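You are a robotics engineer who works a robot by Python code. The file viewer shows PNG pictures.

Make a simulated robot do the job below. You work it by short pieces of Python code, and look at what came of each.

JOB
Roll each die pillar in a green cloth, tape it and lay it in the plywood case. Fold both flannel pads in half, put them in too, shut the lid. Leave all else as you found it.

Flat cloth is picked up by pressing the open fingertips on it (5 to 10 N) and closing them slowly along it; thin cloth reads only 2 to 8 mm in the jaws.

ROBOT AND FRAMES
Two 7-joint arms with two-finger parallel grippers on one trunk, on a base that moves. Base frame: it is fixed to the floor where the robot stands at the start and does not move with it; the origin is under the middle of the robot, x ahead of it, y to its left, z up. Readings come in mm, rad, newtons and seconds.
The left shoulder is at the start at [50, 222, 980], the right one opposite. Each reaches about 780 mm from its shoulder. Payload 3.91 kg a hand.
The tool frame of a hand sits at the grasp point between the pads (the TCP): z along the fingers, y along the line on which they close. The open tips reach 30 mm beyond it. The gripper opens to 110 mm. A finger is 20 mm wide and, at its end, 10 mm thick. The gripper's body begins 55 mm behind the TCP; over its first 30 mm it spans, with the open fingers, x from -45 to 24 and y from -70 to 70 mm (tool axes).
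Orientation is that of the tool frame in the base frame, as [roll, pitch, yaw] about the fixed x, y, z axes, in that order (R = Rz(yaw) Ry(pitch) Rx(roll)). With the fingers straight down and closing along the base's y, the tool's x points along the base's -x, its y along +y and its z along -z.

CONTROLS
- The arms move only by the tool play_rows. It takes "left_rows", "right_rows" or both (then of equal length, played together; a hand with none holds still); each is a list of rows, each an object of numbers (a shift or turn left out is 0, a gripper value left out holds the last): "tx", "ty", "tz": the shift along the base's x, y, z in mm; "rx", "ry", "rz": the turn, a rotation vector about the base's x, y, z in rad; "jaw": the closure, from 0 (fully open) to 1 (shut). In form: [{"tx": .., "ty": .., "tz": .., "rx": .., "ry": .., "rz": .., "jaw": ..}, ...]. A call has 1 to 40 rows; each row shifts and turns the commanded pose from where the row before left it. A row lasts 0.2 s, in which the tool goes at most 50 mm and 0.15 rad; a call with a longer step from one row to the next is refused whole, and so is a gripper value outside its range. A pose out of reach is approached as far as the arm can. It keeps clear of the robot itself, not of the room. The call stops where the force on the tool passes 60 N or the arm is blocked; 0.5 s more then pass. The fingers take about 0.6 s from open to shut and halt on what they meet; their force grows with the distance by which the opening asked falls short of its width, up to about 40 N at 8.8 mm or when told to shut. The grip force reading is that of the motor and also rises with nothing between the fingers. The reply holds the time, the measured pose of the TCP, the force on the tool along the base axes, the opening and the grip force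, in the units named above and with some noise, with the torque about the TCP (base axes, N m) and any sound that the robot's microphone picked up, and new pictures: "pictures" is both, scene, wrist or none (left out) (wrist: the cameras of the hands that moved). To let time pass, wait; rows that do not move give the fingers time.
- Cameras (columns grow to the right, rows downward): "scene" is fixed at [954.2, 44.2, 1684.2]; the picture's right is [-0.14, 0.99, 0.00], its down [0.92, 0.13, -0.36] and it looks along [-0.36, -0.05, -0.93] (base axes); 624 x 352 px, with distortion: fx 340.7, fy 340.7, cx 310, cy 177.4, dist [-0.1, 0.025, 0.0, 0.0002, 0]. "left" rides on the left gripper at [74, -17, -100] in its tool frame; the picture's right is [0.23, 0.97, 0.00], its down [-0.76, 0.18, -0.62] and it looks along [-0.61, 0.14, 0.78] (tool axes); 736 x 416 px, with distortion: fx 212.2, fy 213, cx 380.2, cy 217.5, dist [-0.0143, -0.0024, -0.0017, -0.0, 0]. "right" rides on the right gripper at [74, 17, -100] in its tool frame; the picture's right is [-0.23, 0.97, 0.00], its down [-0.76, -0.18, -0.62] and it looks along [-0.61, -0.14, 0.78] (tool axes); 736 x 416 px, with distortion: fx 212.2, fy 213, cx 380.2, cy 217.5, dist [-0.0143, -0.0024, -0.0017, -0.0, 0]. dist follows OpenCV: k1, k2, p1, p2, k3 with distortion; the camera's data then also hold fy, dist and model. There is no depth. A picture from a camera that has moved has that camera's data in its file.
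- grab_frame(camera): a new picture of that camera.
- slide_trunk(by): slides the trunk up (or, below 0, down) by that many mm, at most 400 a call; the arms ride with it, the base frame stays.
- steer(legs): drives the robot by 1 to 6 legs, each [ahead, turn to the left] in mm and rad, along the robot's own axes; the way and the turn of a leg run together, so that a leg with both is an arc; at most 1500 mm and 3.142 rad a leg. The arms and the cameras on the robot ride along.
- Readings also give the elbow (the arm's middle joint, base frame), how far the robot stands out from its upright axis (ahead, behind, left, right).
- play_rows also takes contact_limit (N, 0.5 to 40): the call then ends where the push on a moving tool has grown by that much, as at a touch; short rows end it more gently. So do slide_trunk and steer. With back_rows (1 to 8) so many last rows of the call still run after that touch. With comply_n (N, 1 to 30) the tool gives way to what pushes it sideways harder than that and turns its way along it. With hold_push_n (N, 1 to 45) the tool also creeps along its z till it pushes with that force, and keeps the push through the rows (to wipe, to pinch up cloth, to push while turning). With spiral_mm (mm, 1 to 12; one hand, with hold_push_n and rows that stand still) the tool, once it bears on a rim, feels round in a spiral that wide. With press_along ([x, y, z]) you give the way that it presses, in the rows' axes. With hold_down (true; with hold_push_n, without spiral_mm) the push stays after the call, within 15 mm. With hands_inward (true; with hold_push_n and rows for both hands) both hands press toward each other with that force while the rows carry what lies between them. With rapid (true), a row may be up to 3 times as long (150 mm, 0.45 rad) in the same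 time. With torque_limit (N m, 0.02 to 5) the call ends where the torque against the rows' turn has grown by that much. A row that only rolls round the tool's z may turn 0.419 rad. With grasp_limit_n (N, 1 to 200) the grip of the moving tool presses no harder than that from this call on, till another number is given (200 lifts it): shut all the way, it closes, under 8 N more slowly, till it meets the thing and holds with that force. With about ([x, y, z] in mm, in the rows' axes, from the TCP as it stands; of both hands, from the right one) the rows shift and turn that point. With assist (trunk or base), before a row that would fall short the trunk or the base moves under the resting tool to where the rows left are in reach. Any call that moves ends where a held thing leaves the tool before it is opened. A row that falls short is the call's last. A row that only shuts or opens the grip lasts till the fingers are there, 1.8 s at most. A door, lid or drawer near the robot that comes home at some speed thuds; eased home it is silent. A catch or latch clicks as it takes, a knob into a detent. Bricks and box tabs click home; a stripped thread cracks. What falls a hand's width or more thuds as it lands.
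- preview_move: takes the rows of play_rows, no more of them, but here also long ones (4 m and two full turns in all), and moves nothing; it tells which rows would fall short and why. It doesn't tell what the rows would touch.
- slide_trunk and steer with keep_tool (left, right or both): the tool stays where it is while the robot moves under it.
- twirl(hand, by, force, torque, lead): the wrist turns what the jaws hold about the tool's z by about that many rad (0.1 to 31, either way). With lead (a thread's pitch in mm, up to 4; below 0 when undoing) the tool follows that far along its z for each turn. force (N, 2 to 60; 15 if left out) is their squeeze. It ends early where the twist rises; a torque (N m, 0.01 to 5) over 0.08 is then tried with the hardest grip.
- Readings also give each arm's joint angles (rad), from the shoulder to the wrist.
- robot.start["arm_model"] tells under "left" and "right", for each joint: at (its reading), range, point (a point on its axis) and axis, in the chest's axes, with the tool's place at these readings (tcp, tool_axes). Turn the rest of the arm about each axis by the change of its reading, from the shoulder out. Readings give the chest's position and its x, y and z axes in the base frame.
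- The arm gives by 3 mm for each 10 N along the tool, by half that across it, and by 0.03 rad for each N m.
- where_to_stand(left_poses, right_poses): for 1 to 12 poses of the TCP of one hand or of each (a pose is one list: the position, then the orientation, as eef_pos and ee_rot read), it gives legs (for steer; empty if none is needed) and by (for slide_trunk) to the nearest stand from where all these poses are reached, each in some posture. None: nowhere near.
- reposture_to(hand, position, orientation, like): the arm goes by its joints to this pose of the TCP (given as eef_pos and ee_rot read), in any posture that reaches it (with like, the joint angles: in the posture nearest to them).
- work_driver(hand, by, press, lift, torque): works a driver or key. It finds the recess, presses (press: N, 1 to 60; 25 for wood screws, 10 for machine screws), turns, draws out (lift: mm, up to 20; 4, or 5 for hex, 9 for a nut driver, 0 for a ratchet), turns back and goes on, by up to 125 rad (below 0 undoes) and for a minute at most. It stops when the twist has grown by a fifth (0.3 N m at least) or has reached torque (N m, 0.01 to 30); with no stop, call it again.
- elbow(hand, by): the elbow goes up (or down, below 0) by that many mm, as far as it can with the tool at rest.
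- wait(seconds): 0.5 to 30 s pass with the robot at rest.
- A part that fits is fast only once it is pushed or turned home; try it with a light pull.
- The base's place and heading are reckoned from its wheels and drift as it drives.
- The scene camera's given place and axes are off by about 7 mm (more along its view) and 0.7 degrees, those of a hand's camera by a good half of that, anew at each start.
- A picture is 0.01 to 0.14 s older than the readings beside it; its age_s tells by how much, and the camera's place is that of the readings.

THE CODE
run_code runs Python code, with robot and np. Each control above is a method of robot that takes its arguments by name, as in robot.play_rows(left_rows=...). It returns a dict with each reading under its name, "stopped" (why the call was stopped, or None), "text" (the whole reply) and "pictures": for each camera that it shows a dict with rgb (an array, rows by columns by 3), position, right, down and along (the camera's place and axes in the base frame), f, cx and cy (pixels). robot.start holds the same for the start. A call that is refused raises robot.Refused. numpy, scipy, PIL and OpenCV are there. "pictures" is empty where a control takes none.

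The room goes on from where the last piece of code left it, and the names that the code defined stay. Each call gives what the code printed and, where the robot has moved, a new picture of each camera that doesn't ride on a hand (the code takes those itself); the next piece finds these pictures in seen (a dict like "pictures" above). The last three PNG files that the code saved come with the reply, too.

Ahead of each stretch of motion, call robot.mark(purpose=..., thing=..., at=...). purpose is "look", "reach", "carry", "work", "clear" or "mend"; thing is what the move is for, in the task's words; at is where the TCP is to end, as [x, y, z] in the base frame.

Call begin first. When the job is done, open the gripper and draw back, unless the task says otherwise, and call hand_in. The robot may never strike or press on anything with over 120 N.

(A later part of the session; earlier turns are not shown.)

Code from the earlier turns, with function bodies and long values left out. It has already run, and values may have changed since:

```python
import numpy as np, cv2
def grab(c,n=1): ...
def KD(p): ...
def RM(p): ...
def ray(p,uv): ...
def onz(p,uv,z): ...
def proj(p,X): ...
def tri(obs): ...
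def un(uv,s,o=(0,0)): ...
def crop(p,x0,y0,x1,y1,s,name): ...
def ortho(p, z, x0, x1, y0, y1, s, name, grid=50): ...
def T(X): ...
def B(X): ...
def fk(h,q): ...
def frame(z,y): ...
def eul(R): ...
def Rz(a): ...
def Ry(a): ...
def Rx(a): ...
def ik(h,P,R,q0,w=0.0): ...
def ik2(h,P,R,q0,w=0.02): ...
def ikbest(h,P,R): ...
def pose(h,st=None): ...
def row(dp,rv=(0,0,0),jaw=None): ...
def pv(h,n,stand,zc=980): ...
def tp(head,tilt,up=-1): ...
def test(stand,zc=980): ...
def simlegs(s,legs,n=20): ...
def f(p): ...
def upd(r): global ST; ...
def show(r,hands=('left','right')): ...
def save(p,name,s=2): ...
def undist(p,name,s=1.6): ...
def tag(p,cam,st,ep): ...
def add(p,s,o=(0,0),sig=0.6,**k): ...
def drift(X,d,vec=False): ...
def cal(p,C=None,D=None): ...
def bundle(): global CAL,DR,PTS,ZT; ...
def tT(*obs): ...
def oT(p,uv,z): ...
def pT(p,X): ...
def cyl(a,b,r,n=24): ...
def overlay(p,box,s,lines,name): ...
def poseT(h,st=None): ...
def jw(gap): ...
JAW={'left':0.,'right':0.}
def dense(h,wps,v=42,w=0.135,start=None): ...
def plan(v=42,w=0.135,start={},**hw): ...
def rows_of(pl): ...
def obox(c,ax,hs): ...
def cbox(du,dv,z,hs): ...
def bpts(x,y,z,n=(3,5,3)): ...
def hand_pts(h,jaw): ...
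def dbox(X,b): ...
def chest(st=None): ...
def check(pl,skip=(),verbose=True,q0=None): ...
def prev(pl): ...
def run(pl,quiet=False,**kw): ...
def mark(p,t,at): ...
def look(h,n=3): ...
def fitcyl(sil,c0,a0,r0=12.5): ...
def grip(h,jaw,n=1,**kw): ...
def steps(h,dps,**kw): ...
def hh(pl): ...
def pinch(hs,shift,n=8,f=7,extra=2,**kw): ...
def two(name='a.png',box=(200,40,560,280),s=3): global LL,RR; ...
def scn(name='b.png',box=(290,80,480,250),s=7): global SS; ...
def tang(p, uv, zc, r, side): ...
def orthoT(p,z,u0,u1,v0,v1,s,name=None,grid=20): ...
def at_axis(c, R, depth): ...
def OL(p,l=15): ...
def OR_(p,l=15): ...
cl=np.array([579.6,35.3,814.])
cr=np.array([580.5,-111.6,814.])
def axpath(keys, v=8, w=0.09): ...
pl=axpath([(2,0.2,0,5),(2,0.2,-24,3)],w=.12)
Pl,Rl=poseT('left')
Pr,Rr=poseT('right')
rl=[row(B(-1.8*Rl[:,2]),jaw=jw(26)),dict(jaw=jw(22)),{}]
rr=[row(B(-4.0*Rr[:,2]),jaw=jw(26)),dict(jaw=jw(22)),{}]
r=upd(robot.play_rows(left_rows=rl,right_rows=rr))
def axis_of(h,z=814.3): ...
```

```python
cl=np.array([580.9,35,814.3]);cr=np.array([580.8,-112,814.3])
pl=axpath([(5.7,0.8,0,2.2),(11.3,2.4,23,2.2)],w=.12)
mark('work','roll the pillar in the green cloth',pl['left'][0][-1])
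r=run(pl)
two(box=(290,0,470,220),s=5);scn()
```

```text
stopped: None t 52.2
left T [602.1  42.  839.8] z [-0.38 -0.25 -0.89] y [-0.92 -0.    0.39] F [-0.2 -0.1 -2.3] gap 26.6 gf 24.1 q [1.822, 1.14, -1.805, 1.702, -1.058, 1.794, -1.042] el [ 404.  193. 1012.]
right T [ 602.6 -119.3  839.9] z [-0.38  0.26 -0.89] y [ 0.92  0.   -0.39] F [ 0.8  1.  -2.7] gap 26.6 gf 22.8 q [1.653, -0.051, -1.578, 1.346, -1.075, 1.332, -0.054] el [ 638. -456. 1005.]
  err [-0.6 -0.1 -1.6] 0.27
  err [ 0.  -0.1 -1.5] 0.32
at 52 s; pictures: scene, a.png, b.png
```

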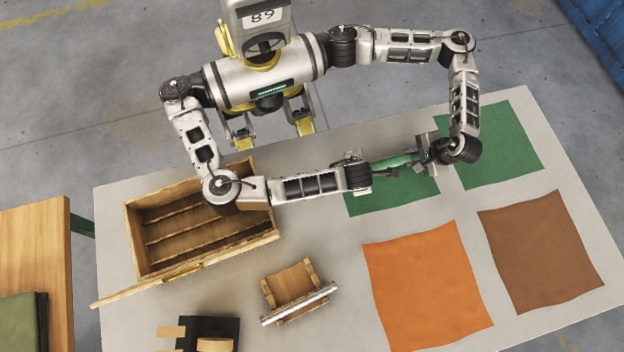

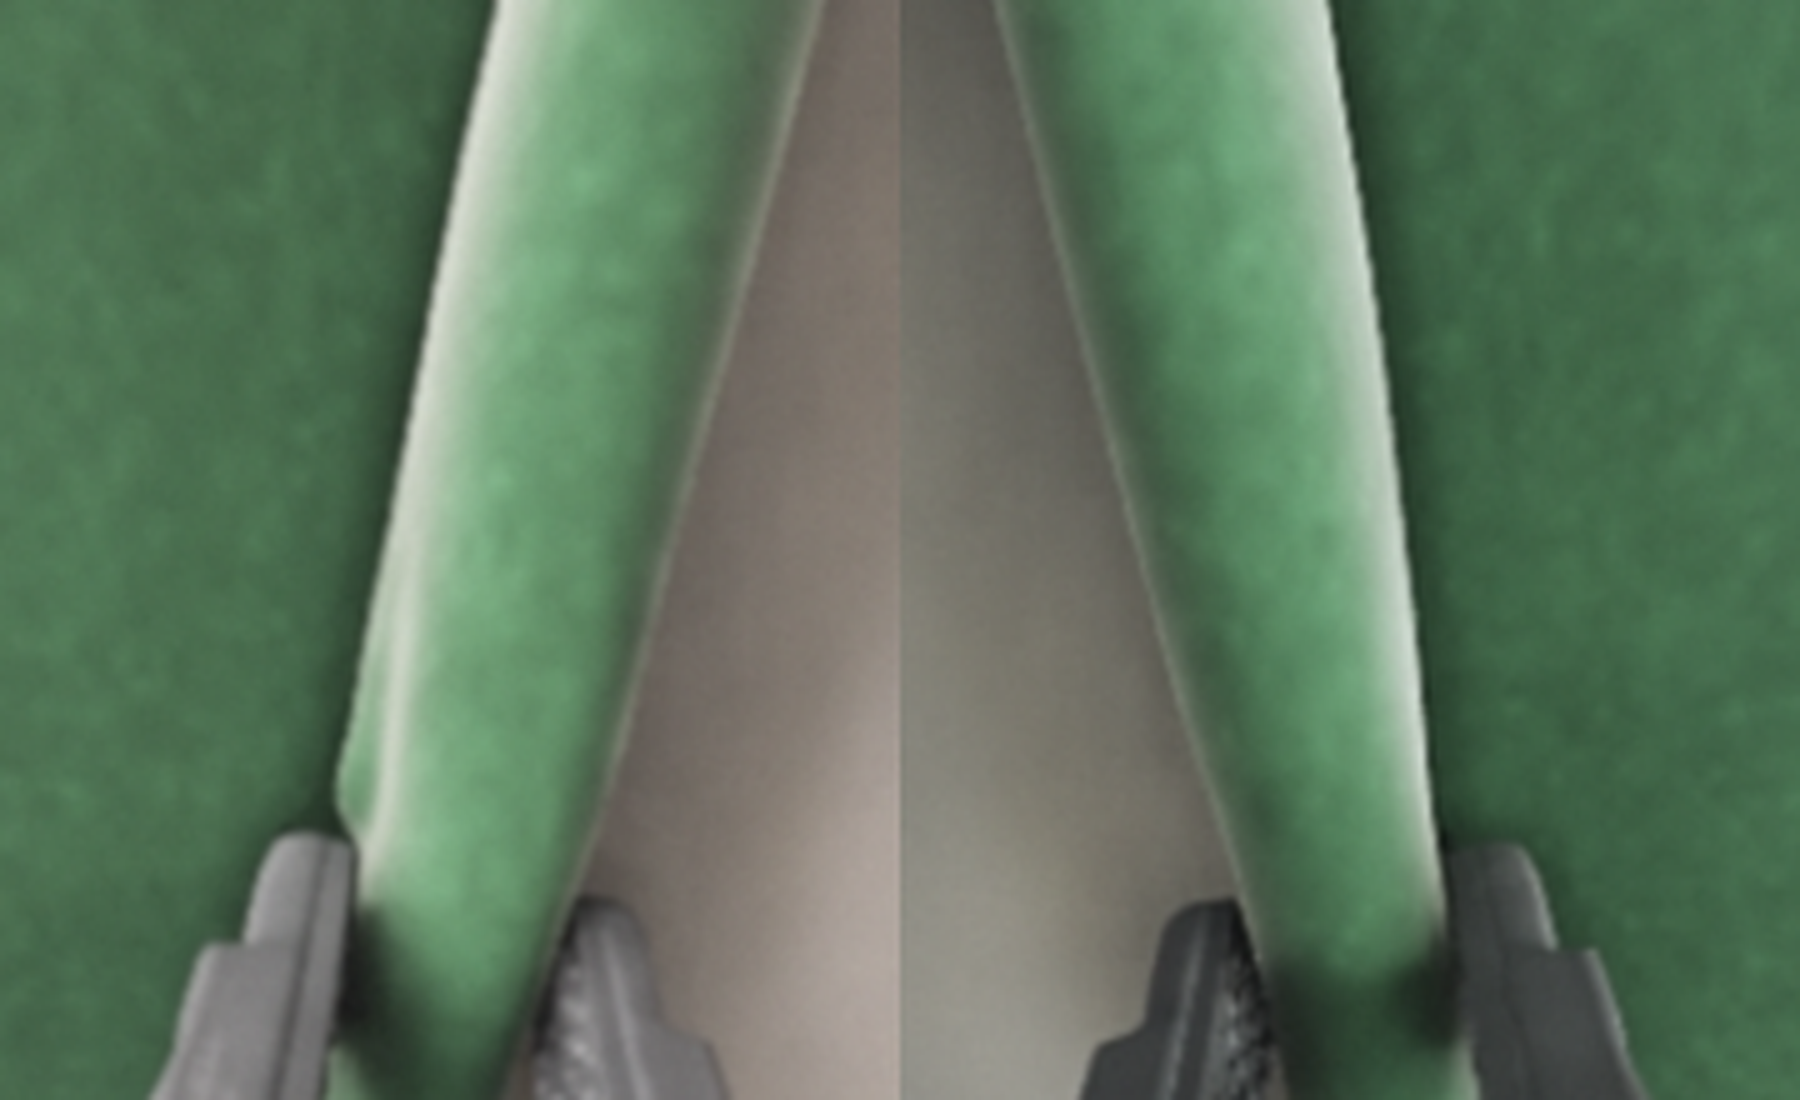

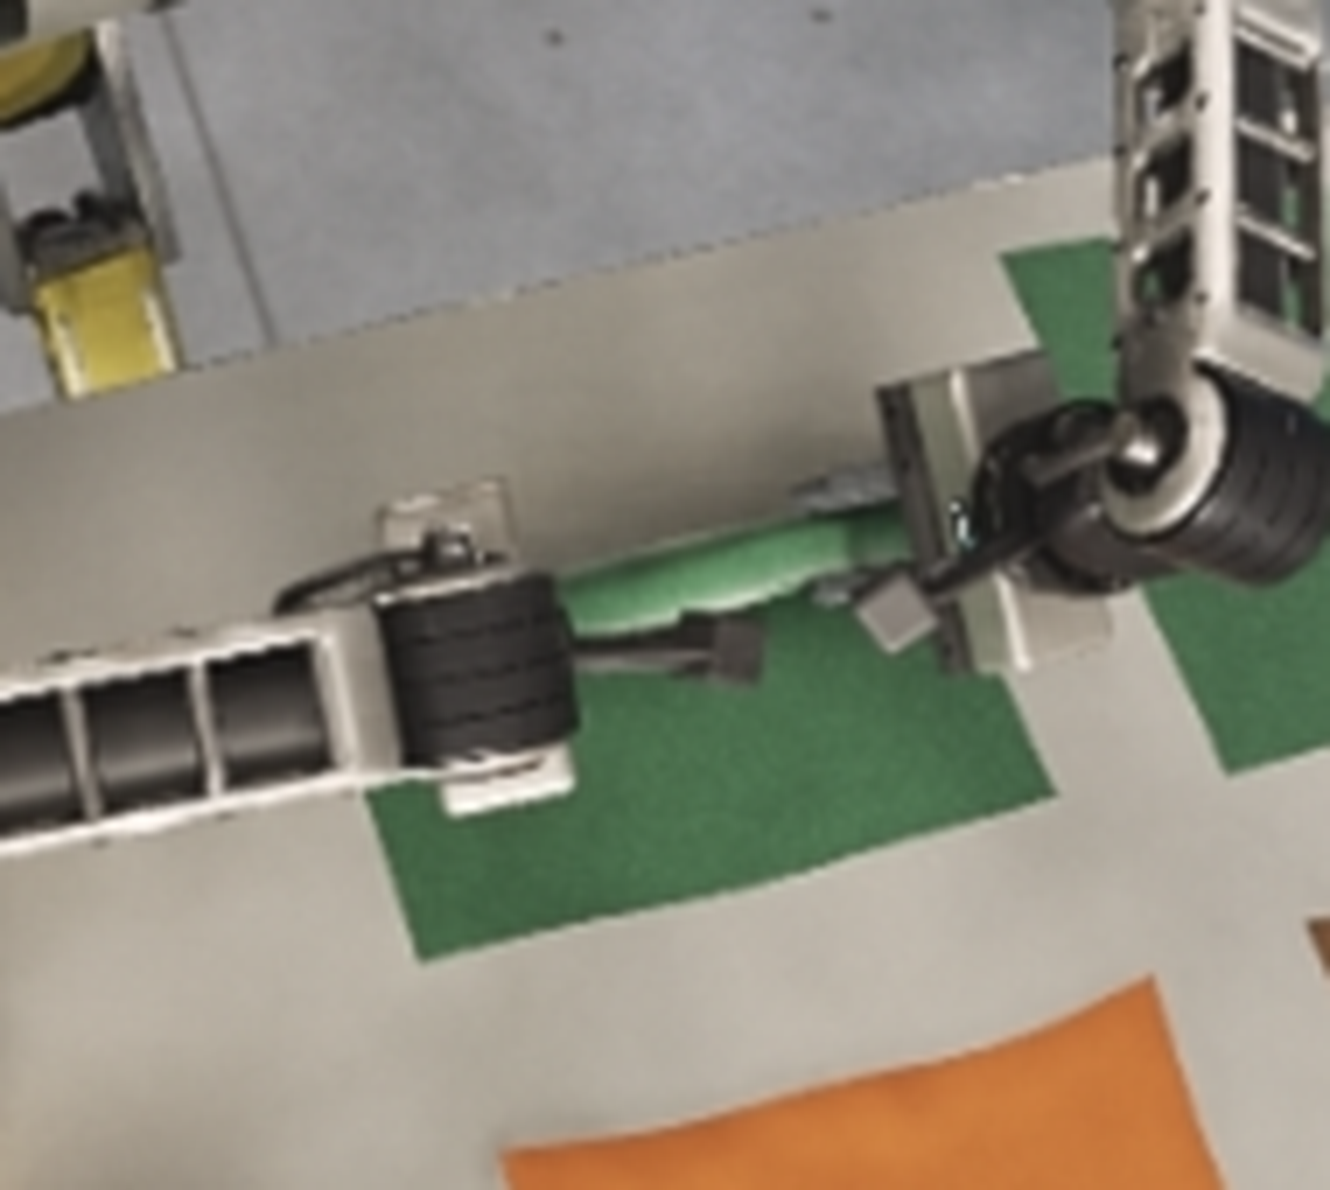

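```python
def plough(h,c,p,g,reff,zmin=802.2,l=15):
    R=OL(p,l) if h=='left' else OR_(p,l);n=Ry(p)@[1,0,0]
    P=np.array(c,float)+(g/2-reff)*n
    zl=(hand_pts(h,jw(g))@R.T+P)[:,2].min()
    return P+R[:,2]*(zmin-zl)/R[2,2],R
cl=np.array([592,35,815.]);cr=np.array([592.3,-112,815.])
W={}
for h,c in (('left',cl),('right',cr)):
    P,R=poseT(h)
    W[h]=[(P+[0,0,1.2],R,jw(31),1.0),(*plough(h,c,0,40,18,805),jw(40)),(*plough(h,c,-32,46,17.5),jw(46))]
pl=plan(v=8,w=.12,**W);check(pl);hh(pl)
r=run(pl)
scn('a.png')
pl=plan(v=4,**{h:[plough(h,c+[20,0,0],-32,46,15)] for h,c in (('left',cl),('right',cr))})
r=run(pl)
two('c.png',box=(290,0,470,220),s=5);scn()
print(oT(SS,un([(420,962),(1057,795)],7,(290,80)),801))
```

```text
left rows 11 ikerr 0.0 q [ 1.88  1.8  -1.75  2.37 -1.53  1.09 -1.18] elbow [217. 203. 963.] {('table', 'hand'): (-2, 8)}
right rows 11 ikerr 0.0 q [ 2.08 -0.22 -1.79  1.87 -1.81  1.23  0.67] elbow [ 590. -412. 1116.] {('table', 'hand'): (-2, 8)}
hand-hand [29. 29. 29. 28. 27. 26. 26. 27. 28. 30. 32. 33.]
stopped: None t 55.0
left T [579.2  44.2 847.4] z [ 0.51 -0.26 -0.82] y [-0.85  0.   -0.53] F [ 0.6 -0.3  2.2] gap 45.8 gf 0.1 q [1.941, 1.799, -1.805, 2.37, -1.534, 1.11, -1.185] el [219. 203. 961.]
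right T [ 579.4 -121.   847.5] z [ 0.51  0.26 -0.82] y [ 0.85 -0.    0.53] F [0.1 2.  1.3] gap 46.9 gf 0.1 q [2.115, -0.227, -1.813, 1.869, -1.782, 1.187, 0.674] el [ 584. -411. 1126.]
  err [0.3 0.2 0.9] 0.25
  err [ 0.2 -0.   1. ] 0.21
stopped: None t 56.7
left T [602.4  44.3 846.5] z [ 0.51 -0.26 -0.82] y [-0.85 -0.   -0.53] F [-0.6 -0.1  0.7] gap 46.2 gf 0.4 q [1.922, 1.71, -1.815, 2.302, -1.541, 1.07, -1.161] el [243. 209. 970.]
right T [ 602.2 -121.   846.4] z [ 0.51  0.26 -0.82] y [0.85 0.   0.53] F [-1.   1.   1.1] gap 46.9 gf 0.2 q [2.096, -0.201, -1.843, 1.831, -1.794, 1.162, 0.613] el [ 589. -419. 1122.]
  err [0.6 0.7 0. ] 0.39
  err [ 0.2 -0.4 -0.1] 0.21
[[ 713.31 -175.27  801.  ]
 [ 715.25   92.93  801.  ]]
at 57 s; pictures: scene, a.png, c.png, b.png
```

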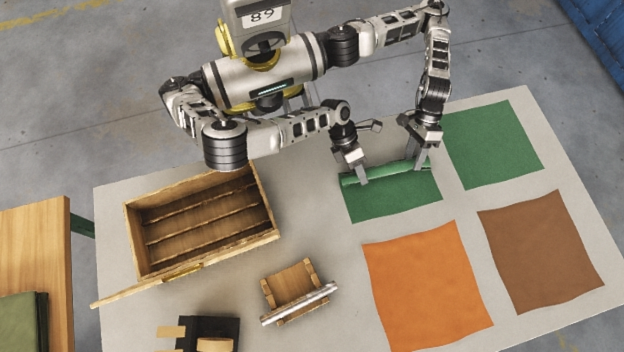

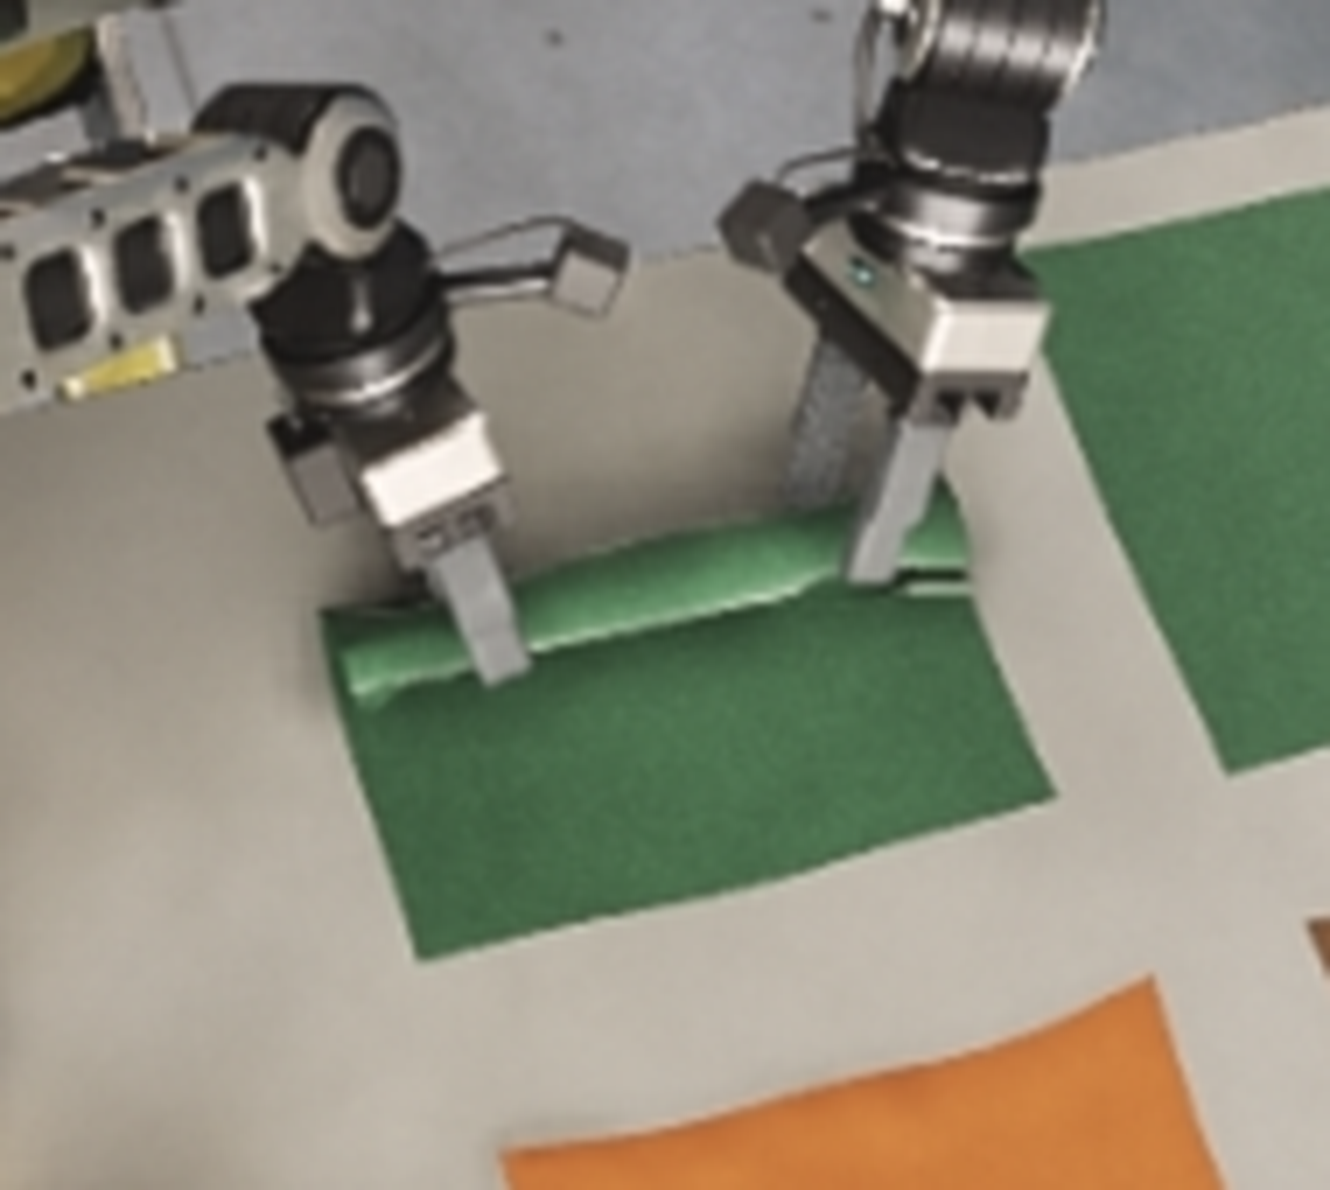

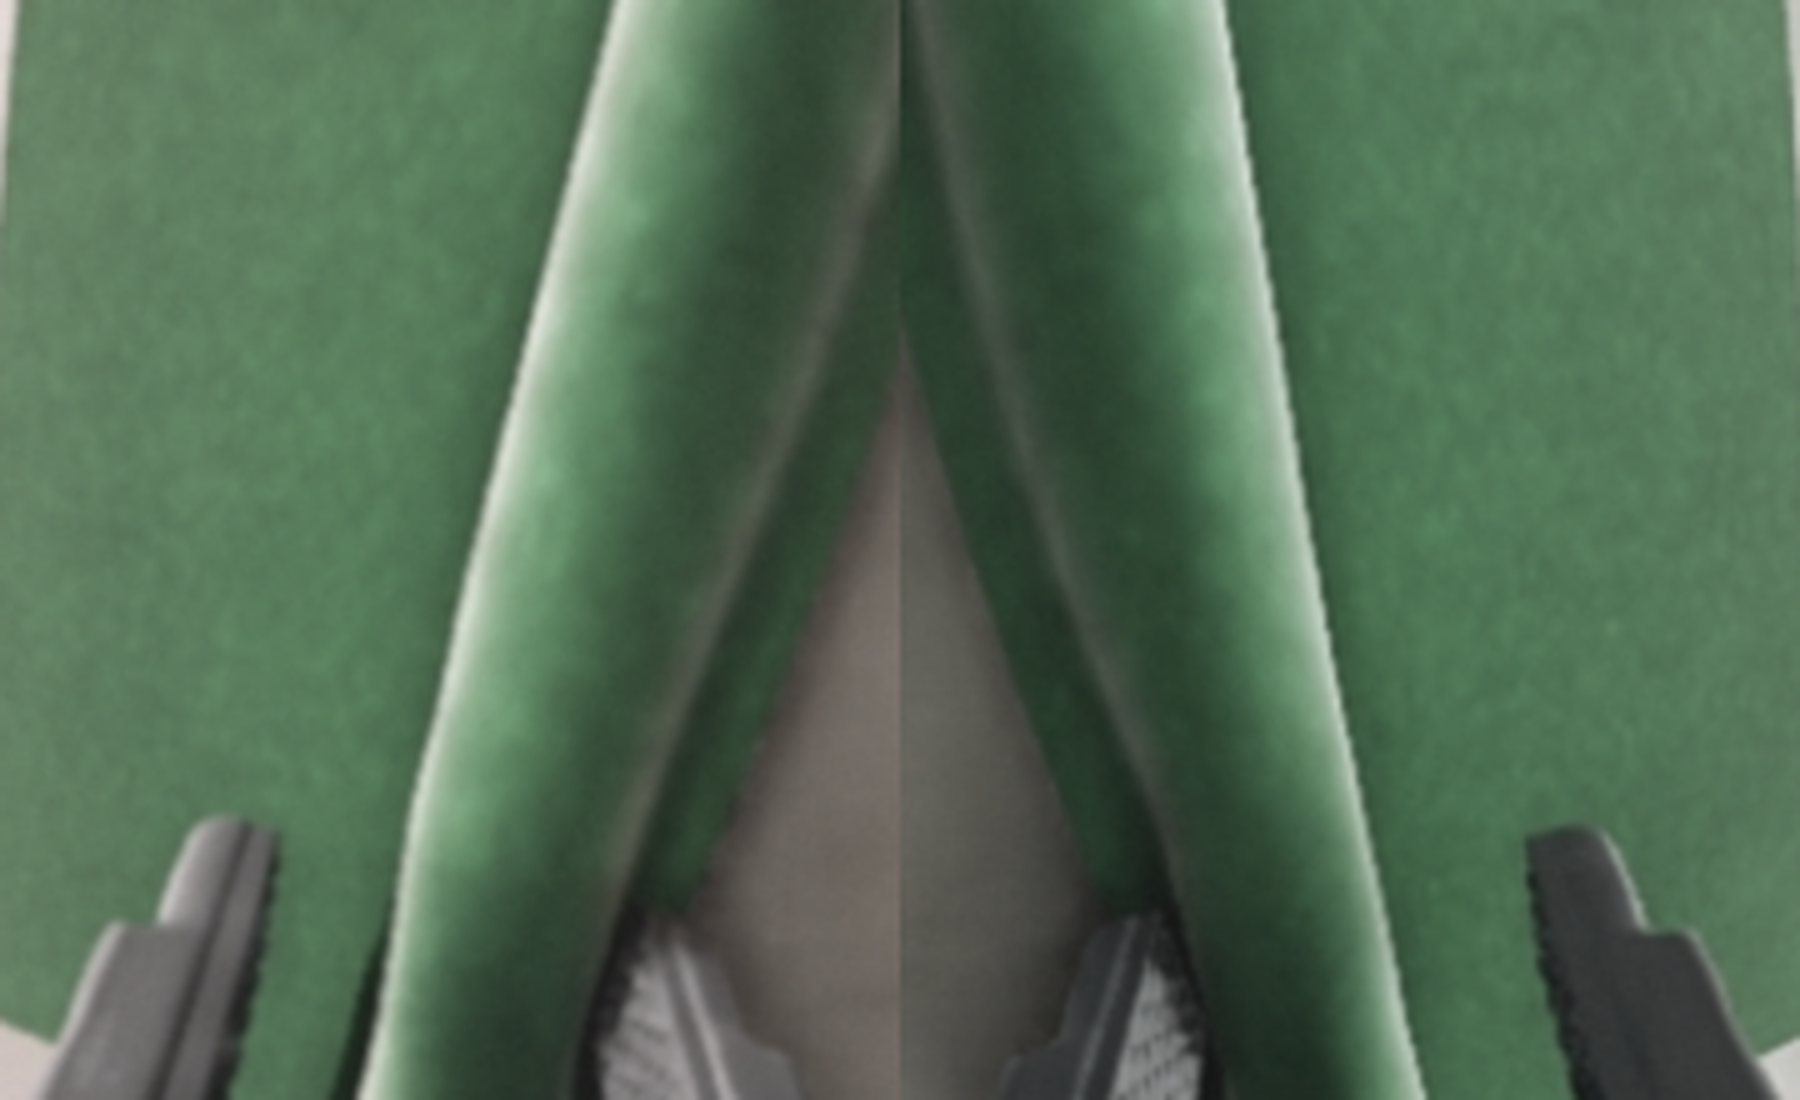

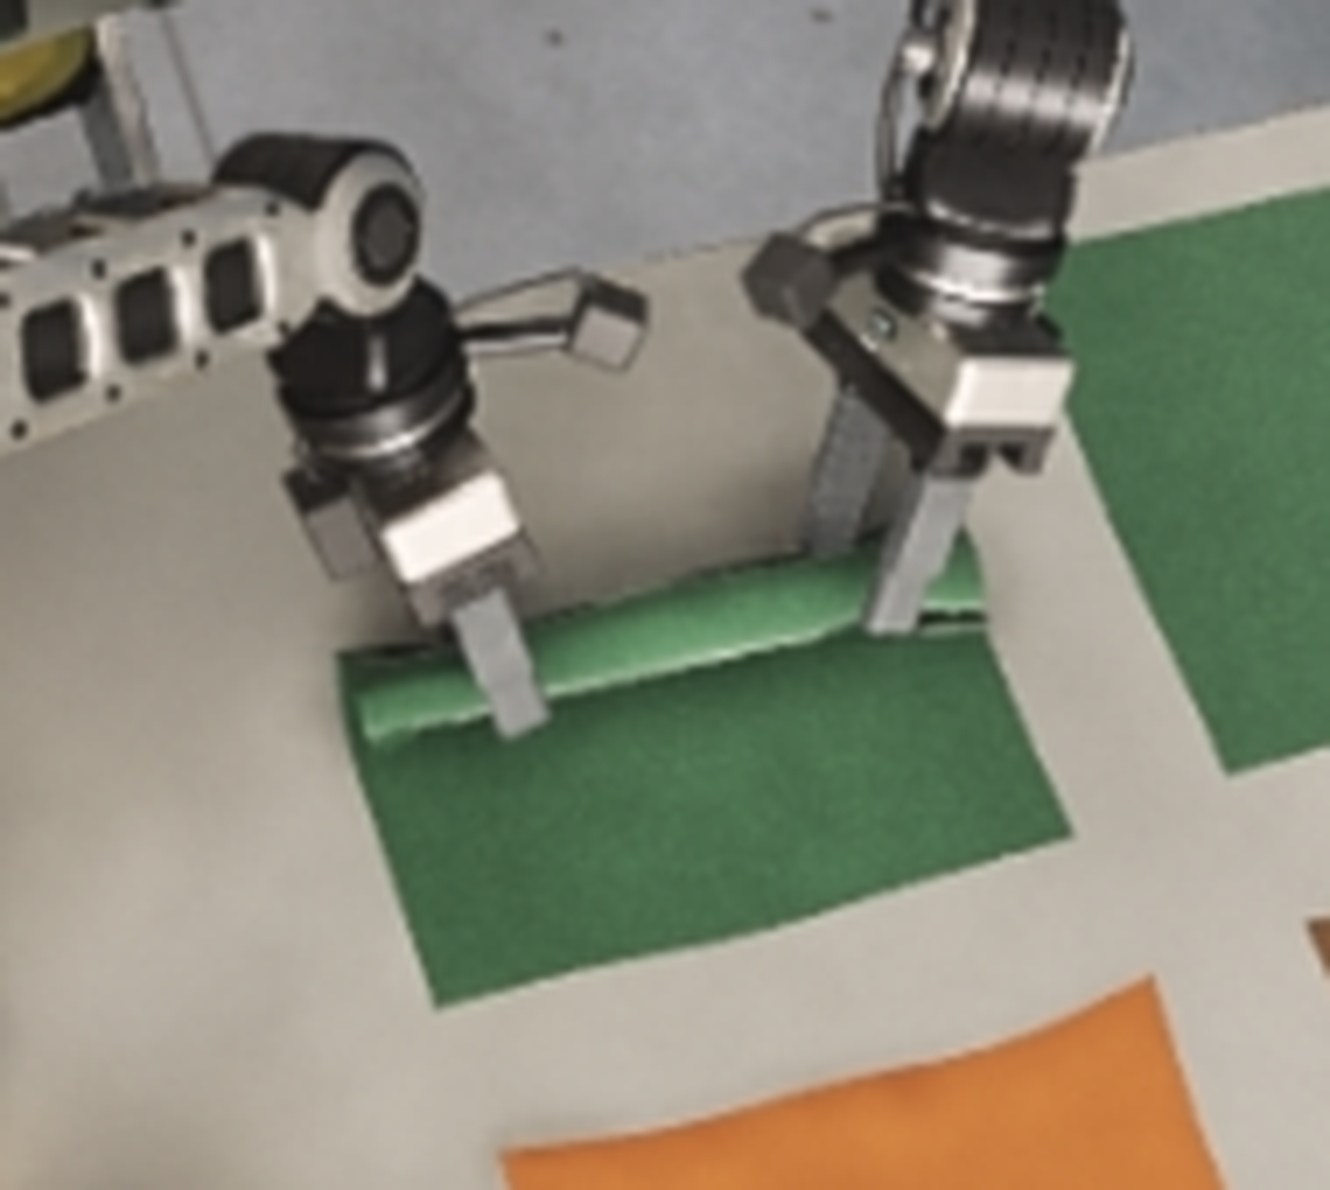

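```python
cl=np.array([613,35,815.]);cr=np.array([613,-112,815.])
pl=axpath([(0,0.5,-22,1.0,jw(36)),(0,0.5,-16,3.5,jw(30))],w=.1);check(pl)
mark('work','draw the started roll back',[570,-30,840])
r=run(pl)
r=grip(['left','right'],jw(22),n=2)
def axpath(keys,v=8,w=.09):
    # keys: (du,dv,dz,pitch,depth[,jaw])
    wl=[(at_axis(cl+k[:3],OL(k[3]),k[4]),OL(k[3]),k[5] if len(k)>5 else None) for k in keys]
    wr=[(at_axis(cr+k[:3],OR_(k[3]),k[4]),OR_(k[3]),k[5] if len(k)>5 else None) for k in keys]
    return plan(v=v,w=w,left=wl,right=wr)
two('c.png',box=(290,0,470,220),s=5)
pl=axpath([(-5,-3,3,-10,3.5),(-45,-65,3,14,3.5),(-46,-68,0.8,17,3.5)],v=14);check(pl);prev(pl)
```

```text
left rows 4 ikerr 0.0 q [ 1.92  1.52 -1.81  2.15 -1.39  1.29 -1.11] elbow [296. 214. 990.] {('table', 'hand'): (0, 2)}
right rows 4 ikerr 0.0 q [ 1.97 -0.11 -1.78  1.71 -1.57  1.12  0.37] elbow [ 613. -441. 1092.] {('table', 'hand'): (0, 2)}
stopped: None t 58.0
left T [605.1  41.7 839.6] z [ 0.27 -0.26 -0.93] y [-0.96 -0.   -0.28] F [0.4 0.5 0.9] gap 30.1 gf 0.1 q [1.902, 1.525, -1.787, 2.154, -1.398, 1.288, -1.103] el [295. 214. 989.]
right T [ 605.4 -119.2  840. ] z [ 0.27  0.26 -0.93] y [ 0.96 -0.    0.27] F [0.7 1.2 1.1] gap 30.1 gf 0.0 q [1.969, -0.112, -1.782, 1.717, -1.573, 1.117, 0.38] el [ 613. -442. 1092.]
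  err [-0.9 -0.2 -0.5] 0.18
  err [-0.6 -0.3 -0.1] 0.21
stopped: None t 58.9
left T [605.4  41.3 839.6] z [ 0.27 -0.26 -0.93] y [-0.96  0.   -0.28] F [0.5 0.6 0.7] gap 26.2 gf 19.9 q [1.901, 1.524, -1.785, 2.154, -1.398, 1.29, -1.103] el [295. 214. 989.]
right T [ 605.7 -119.2  840.2] z [ 0.27  0.26 -0.93] y [ 0.96 -0.    0.27] F [0.8 1.5 1.3] gap 26.6 gf 20.5 q [1.969, -0.112, -1.782, 1.716, -1.574, 1.117, 0.38] el [ 613. -442. 1092.]
left rows 8 ikerr 0.0 q [ 1.88  1.16 -1.82  2.   -1.06  1.6  -0.82] elbow [ 396.  195. 1019.] {('table', 'hand'): (1, 0)}
right rows 8 ikerr 0.0 q [ 1.74  0.18 -1.64  1.76 -1.14  1.21  0.1 ] elbow [ 643. -524. 1032.] {('table', 'hand'): (2, 8)}
every row is in reach
at 59 s; pictures: scene, c.png
```

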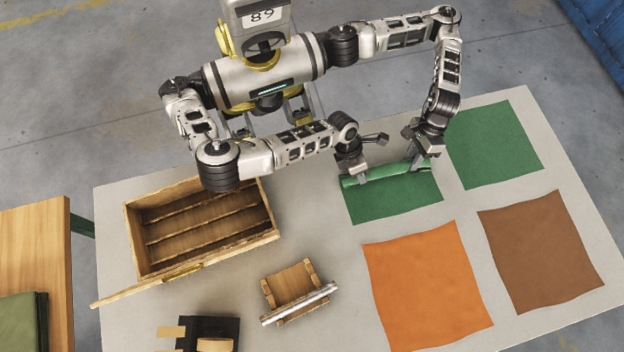

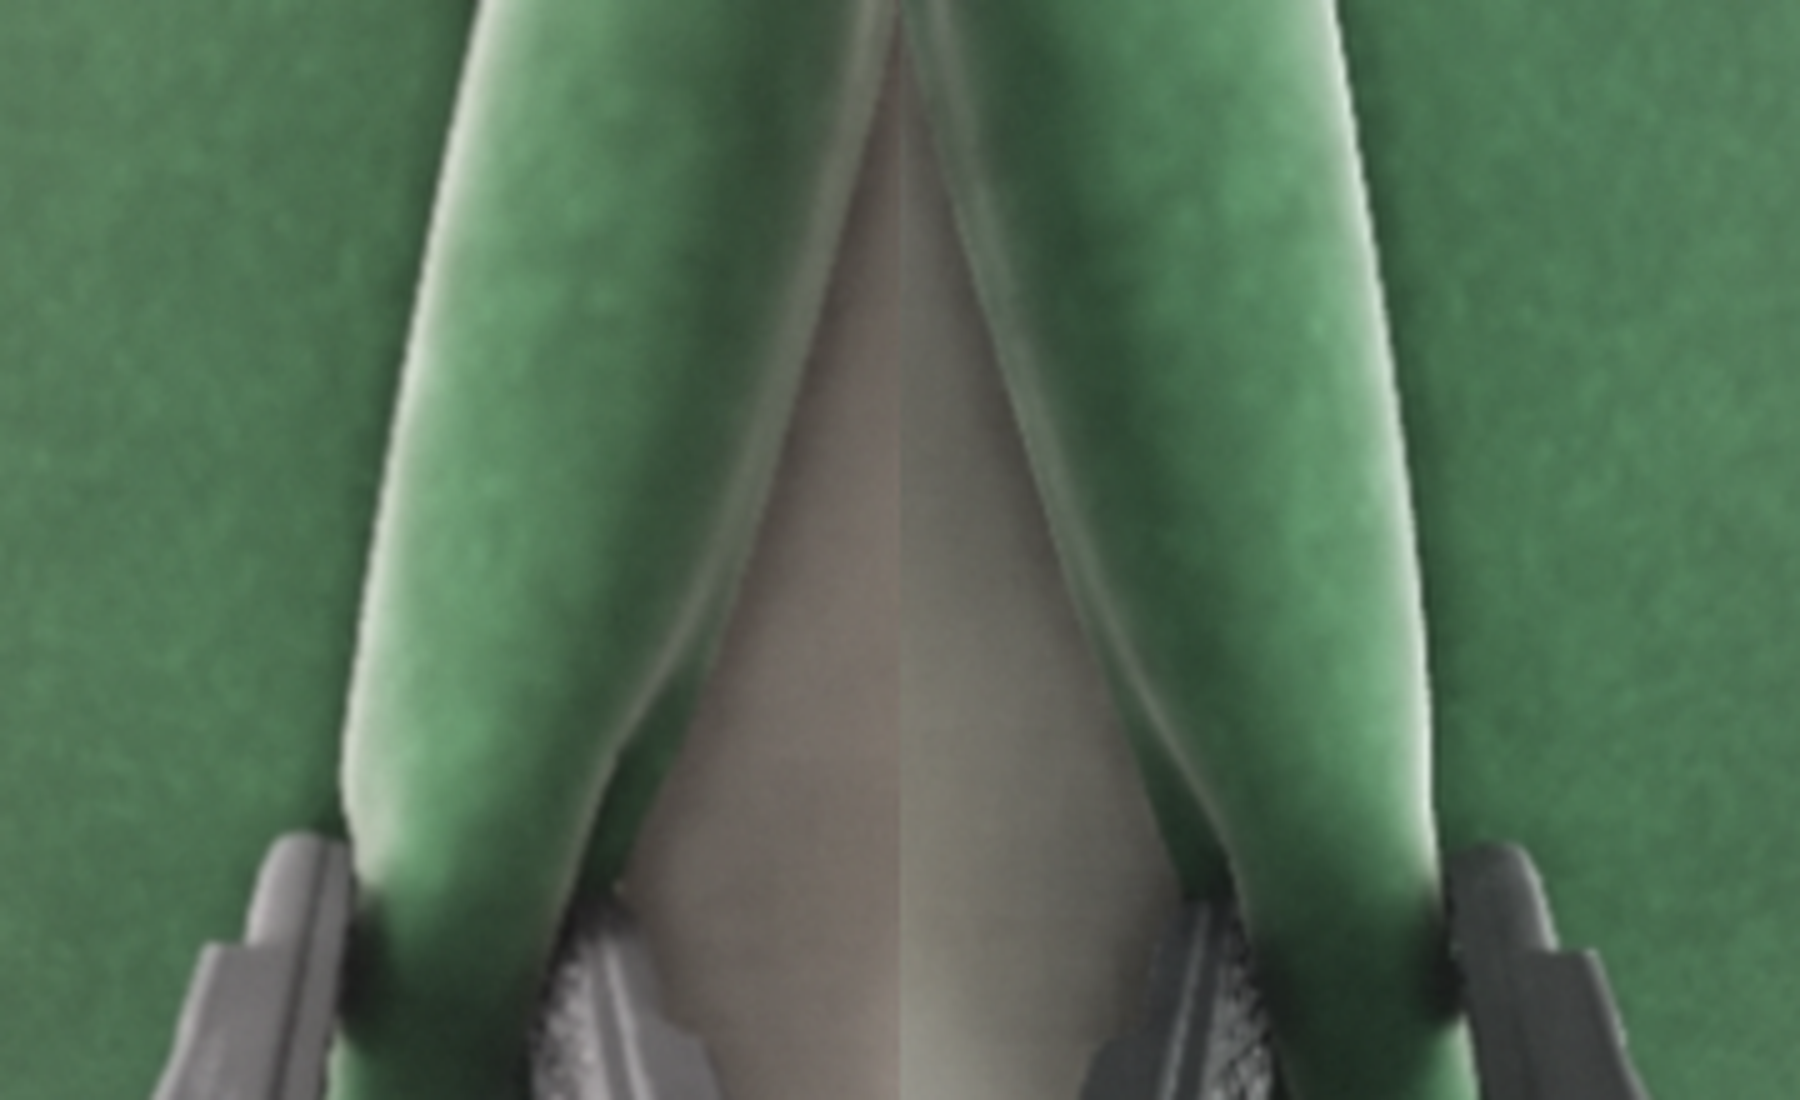

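```python
r=run(pl)
two('c.png',box=(290,0,470,220),s=5);scn(box=(270,80,460,250))
```

```text
stopped: None t 61.0
left T [574.4 -25.9 840.4] z [-0.28 -0.26 -0.92] y [-0.96  0.    0.29] F [ 1.8  0.7 -1.9] gap 26.2 gf 19.8 q [1.848, 1.166, -1.782, 2.004, -1.065, 1.611, -0.817] el [ 395.  195. 1015.]
right T [ 574.5 -186.5  840.6] z [-0.28  0.25 -0.93] y [ 0.96 -0.   -0.29] F [ 1.2  1.6 -4.2] gap 26.6 gf 20.2 q [1.745, 0.173, -1.637, 1.759, -1.141, 1.215, 0.105] el [ 642. -523. 1033.]
  err [-0.   0.2  0.1] 0.11
  err [0.1 0.3 0.3] 0.3
at 61 s; pictures: scene, c.png, b.png
```

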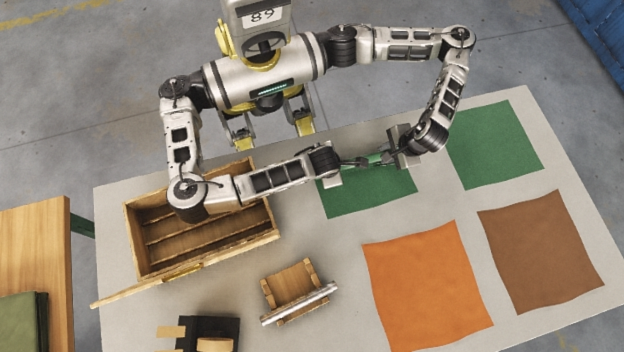

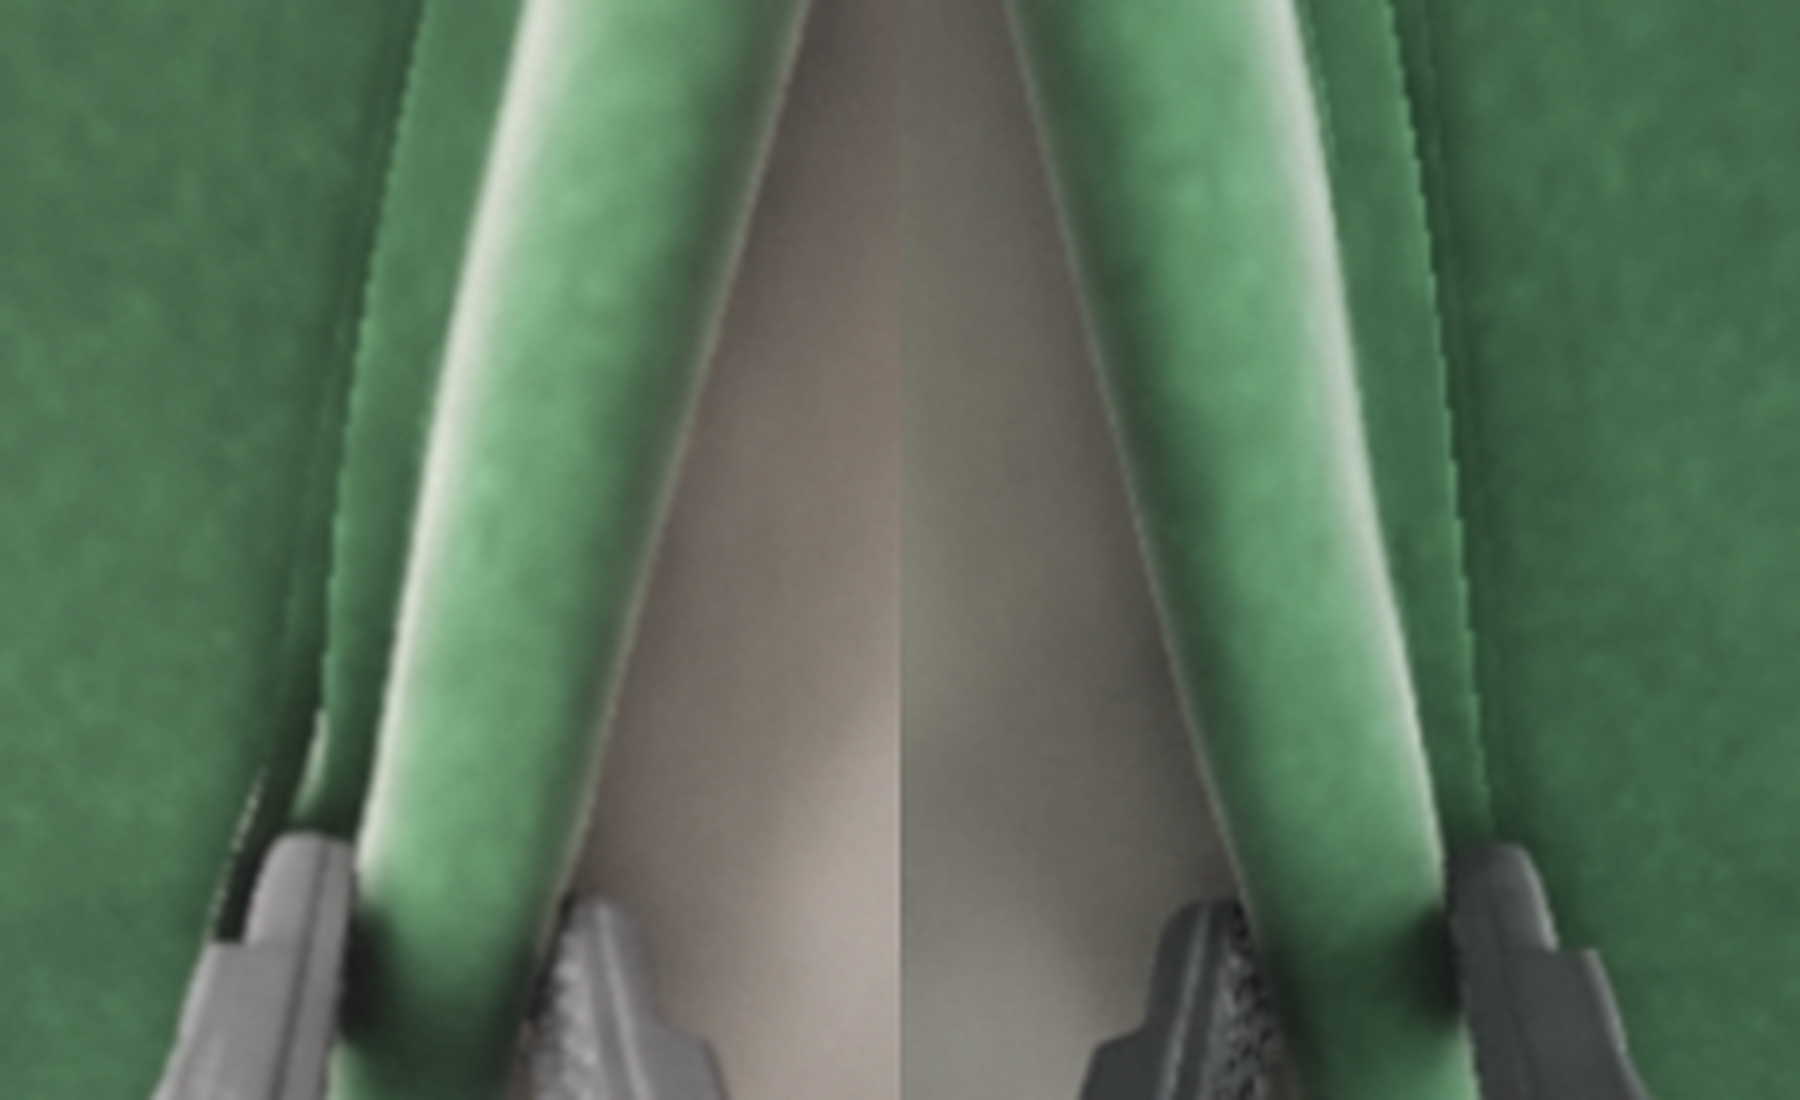

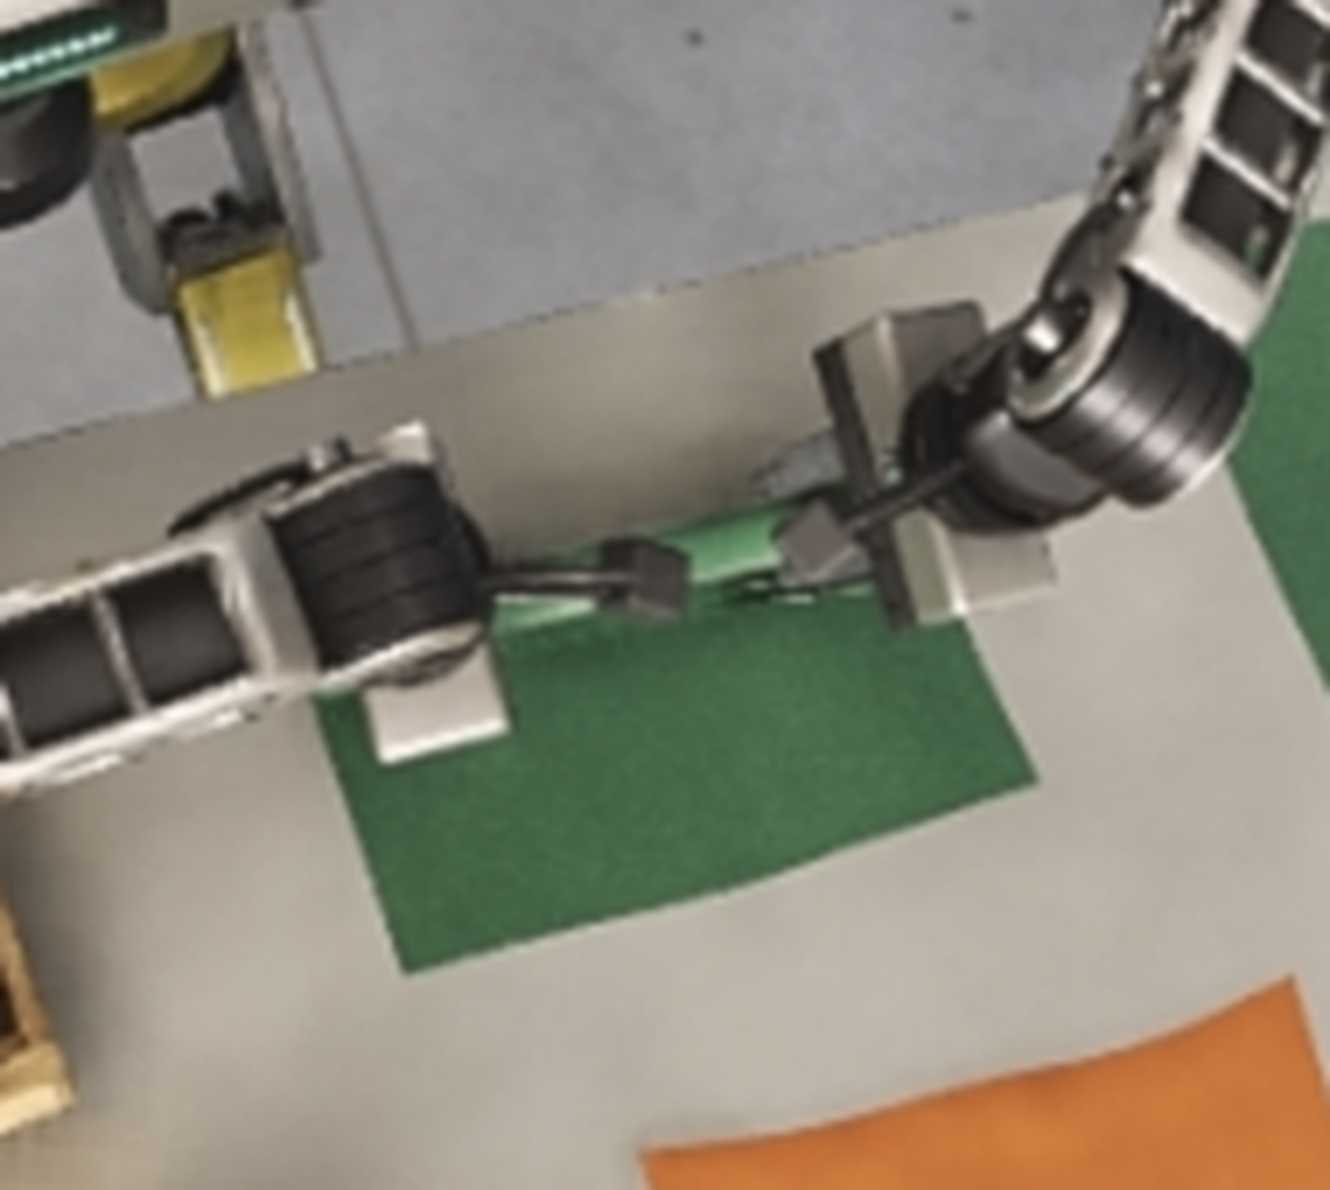

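```python
print(oT(SS,un([(405,975),(1040,782)],7,(270,80)),801))
cl=np.array([567.,-33,815.]);cr=np.array([567.,-180,815.])
def stroke_pts(uc,top,g=15,r=14.7,a0=25,a1=40,t=10):
    am=np.arcsin(g/2/r);out=[];s=0.
    def arc(off,t0,t1):
        nonlocal s
        for th in np.linspace(t0,t1,6):
            out.append((uc+s+r*(th-t0)+r*np.sin(th)-off,top-r*(1-np.cos(th))))
        s+=r*(t1-t0)
    arc(g/2+t,-np.radians(a0),0);s+=t;arc(g/2,0,am);arc(-g/2,-am,0);s+=t;arc(-g/2-t,0,np.radians(a1))
    return np.array(out),s
def tcp_low(h,u,vv,z,R):  # TCP for which the lowest tip edge is at height z, tips centred on (u,vv)
    return np.array([u,vv,z+10*abs(R[2,0])])-30*R[:,2]
def stroke_rows(hs,uc,top,pre=2.2,step=8,g=15,**k):
    pts,s=stroke_pts(uc,top-pre,g=g,**k)
    n=int(np.ceil((pts[-1,0]-pts[0,0])/step));U=np.linspace(pts[0,0],pts[-1,0],n+1);Z=np.interp(U,pts[:,0],pts[:,1])
    return U,Z,s
def cat(*pls):
    return {h:tuple(np.concatenate([pls[0][h][k]]+[p[h][k][1:] for p in pls[1:]]) for k in range(3)) for h in pls[0]}
HV={'left':(-33,OL(0)),'right':(-180,OR_(0))}
def stroke(hs,uc,top,lead,g=15,**k):
    U,Z,s=stroke_rows(hs,uc,top,g=g,**k)
    W={h:lead.get(h,[])+[(tcp_low(h,U[0]+1,HV[h][0],top+7,HV[h][1]),HV[h][1],jw(g)),(tcp_low(h,U[0],HV[h][0],Z[0],HV[h][1]),HV[h][1],None,6)] for h in hs}
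    p0=plan(v=22,w=.12,**W);p1={}
    for h in hs:
        P=np.array([tcp_low(h,u,HV[h][0],z,HV[h][1]) for u,z in list(zip(U,Z))+[(U[-1]+1,Z[-1]+7),(U[-1]-3,top+9)]])
        p1[h]=(P,np.array([HV[h][1]]*len(P)),np.full(len(P),jw(g)))
    return cat(p0,p1),s
lead={}
for h,c,O in (('left',cl,OL),('right',cr,OR_)):
    P,R=poseT(h)
    lead[h]=[(P+[0,0,0.3],R,jw(34),0.15),(at_axis(c+[-2,0,0],O(6),-25),O(6),jw(34))]
pl,s=stroke(['left','right'],567,827.5,lead);print(s);check(pl);hh(pl);prev(pl)
print(np.c_[pl['left'][0],110*(1-pl['left'][2])])
```

```text
[[ 702.67 -234.62  801.  ]
 [ 693.3    32.88  801.  ]]
52.41802965729889
left rows 23 ikerr 0.0 q [ 1.89  1.11 -1.72  1.92 -1.19  1.48 -0.89] elbow [ 408.  189. 1026.] {('table', 'hand'): (1, 2)}
right rows 23 ikerr 0.0 q [ 1.87  0.18 -1.67  1.69 -1.3   1.24  0.04] elbow [ 635. -525. 1067.] {('table', 'hand'): (1, 2)}
hand-hand [28. 28. 28. 30. 42. 36. 30. 30. 30. 30. 30. 30. 30. 30. 30. 30. 30. 30. 30. 30. 30. 30. 30. 30.]
every row is in reach
[[574.44 -25.95 840.4   22.  ]
 [574.44 -25.95 840.42  24.83]
 [574.44 -25.95 840.55  30.48]
 [574.22 -25.03 844.22  34.  ]
 [571.79 -19.41 865.4   34.  ]
 [555.95 -22.25 867.24  24.02]
 [543.92 -25.24 864.94  15.  ]
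 [543.35 -25.24 859.33  15.  ]
 [543.29 -25.24 855.49  15.  ]
 [551.22 -25.24 856.67  15.  ]
 [559.15 -25.24 856.87  15.  ]
 [567.08 -25.24 856.87  15.  ]
 [575.   -25.24 856.87  15.  ]
 [582.93 -25.24 856.43  15.  ]
 [590.86 -25.24 854.91  15.  ]
 [598.79 -25.24 856.32  15.  ]
 [606.72 -25.24 856.87  15.  ]
 [614.65 -25.24 856.87  15.  ]
 [622.58 -25.24 856.87  15.  ]
 [630.51 -25.24 856.73  15.  ]
 [638.44 -25.24 855.66  15.  ]
 [646.37 -25.24 853.43  15.  ]
 [647.37 -25.24 860.43  15.  ]
 [643.37 -25.24 868.07  15.  ]]
at 61 s; pictures: scene
```

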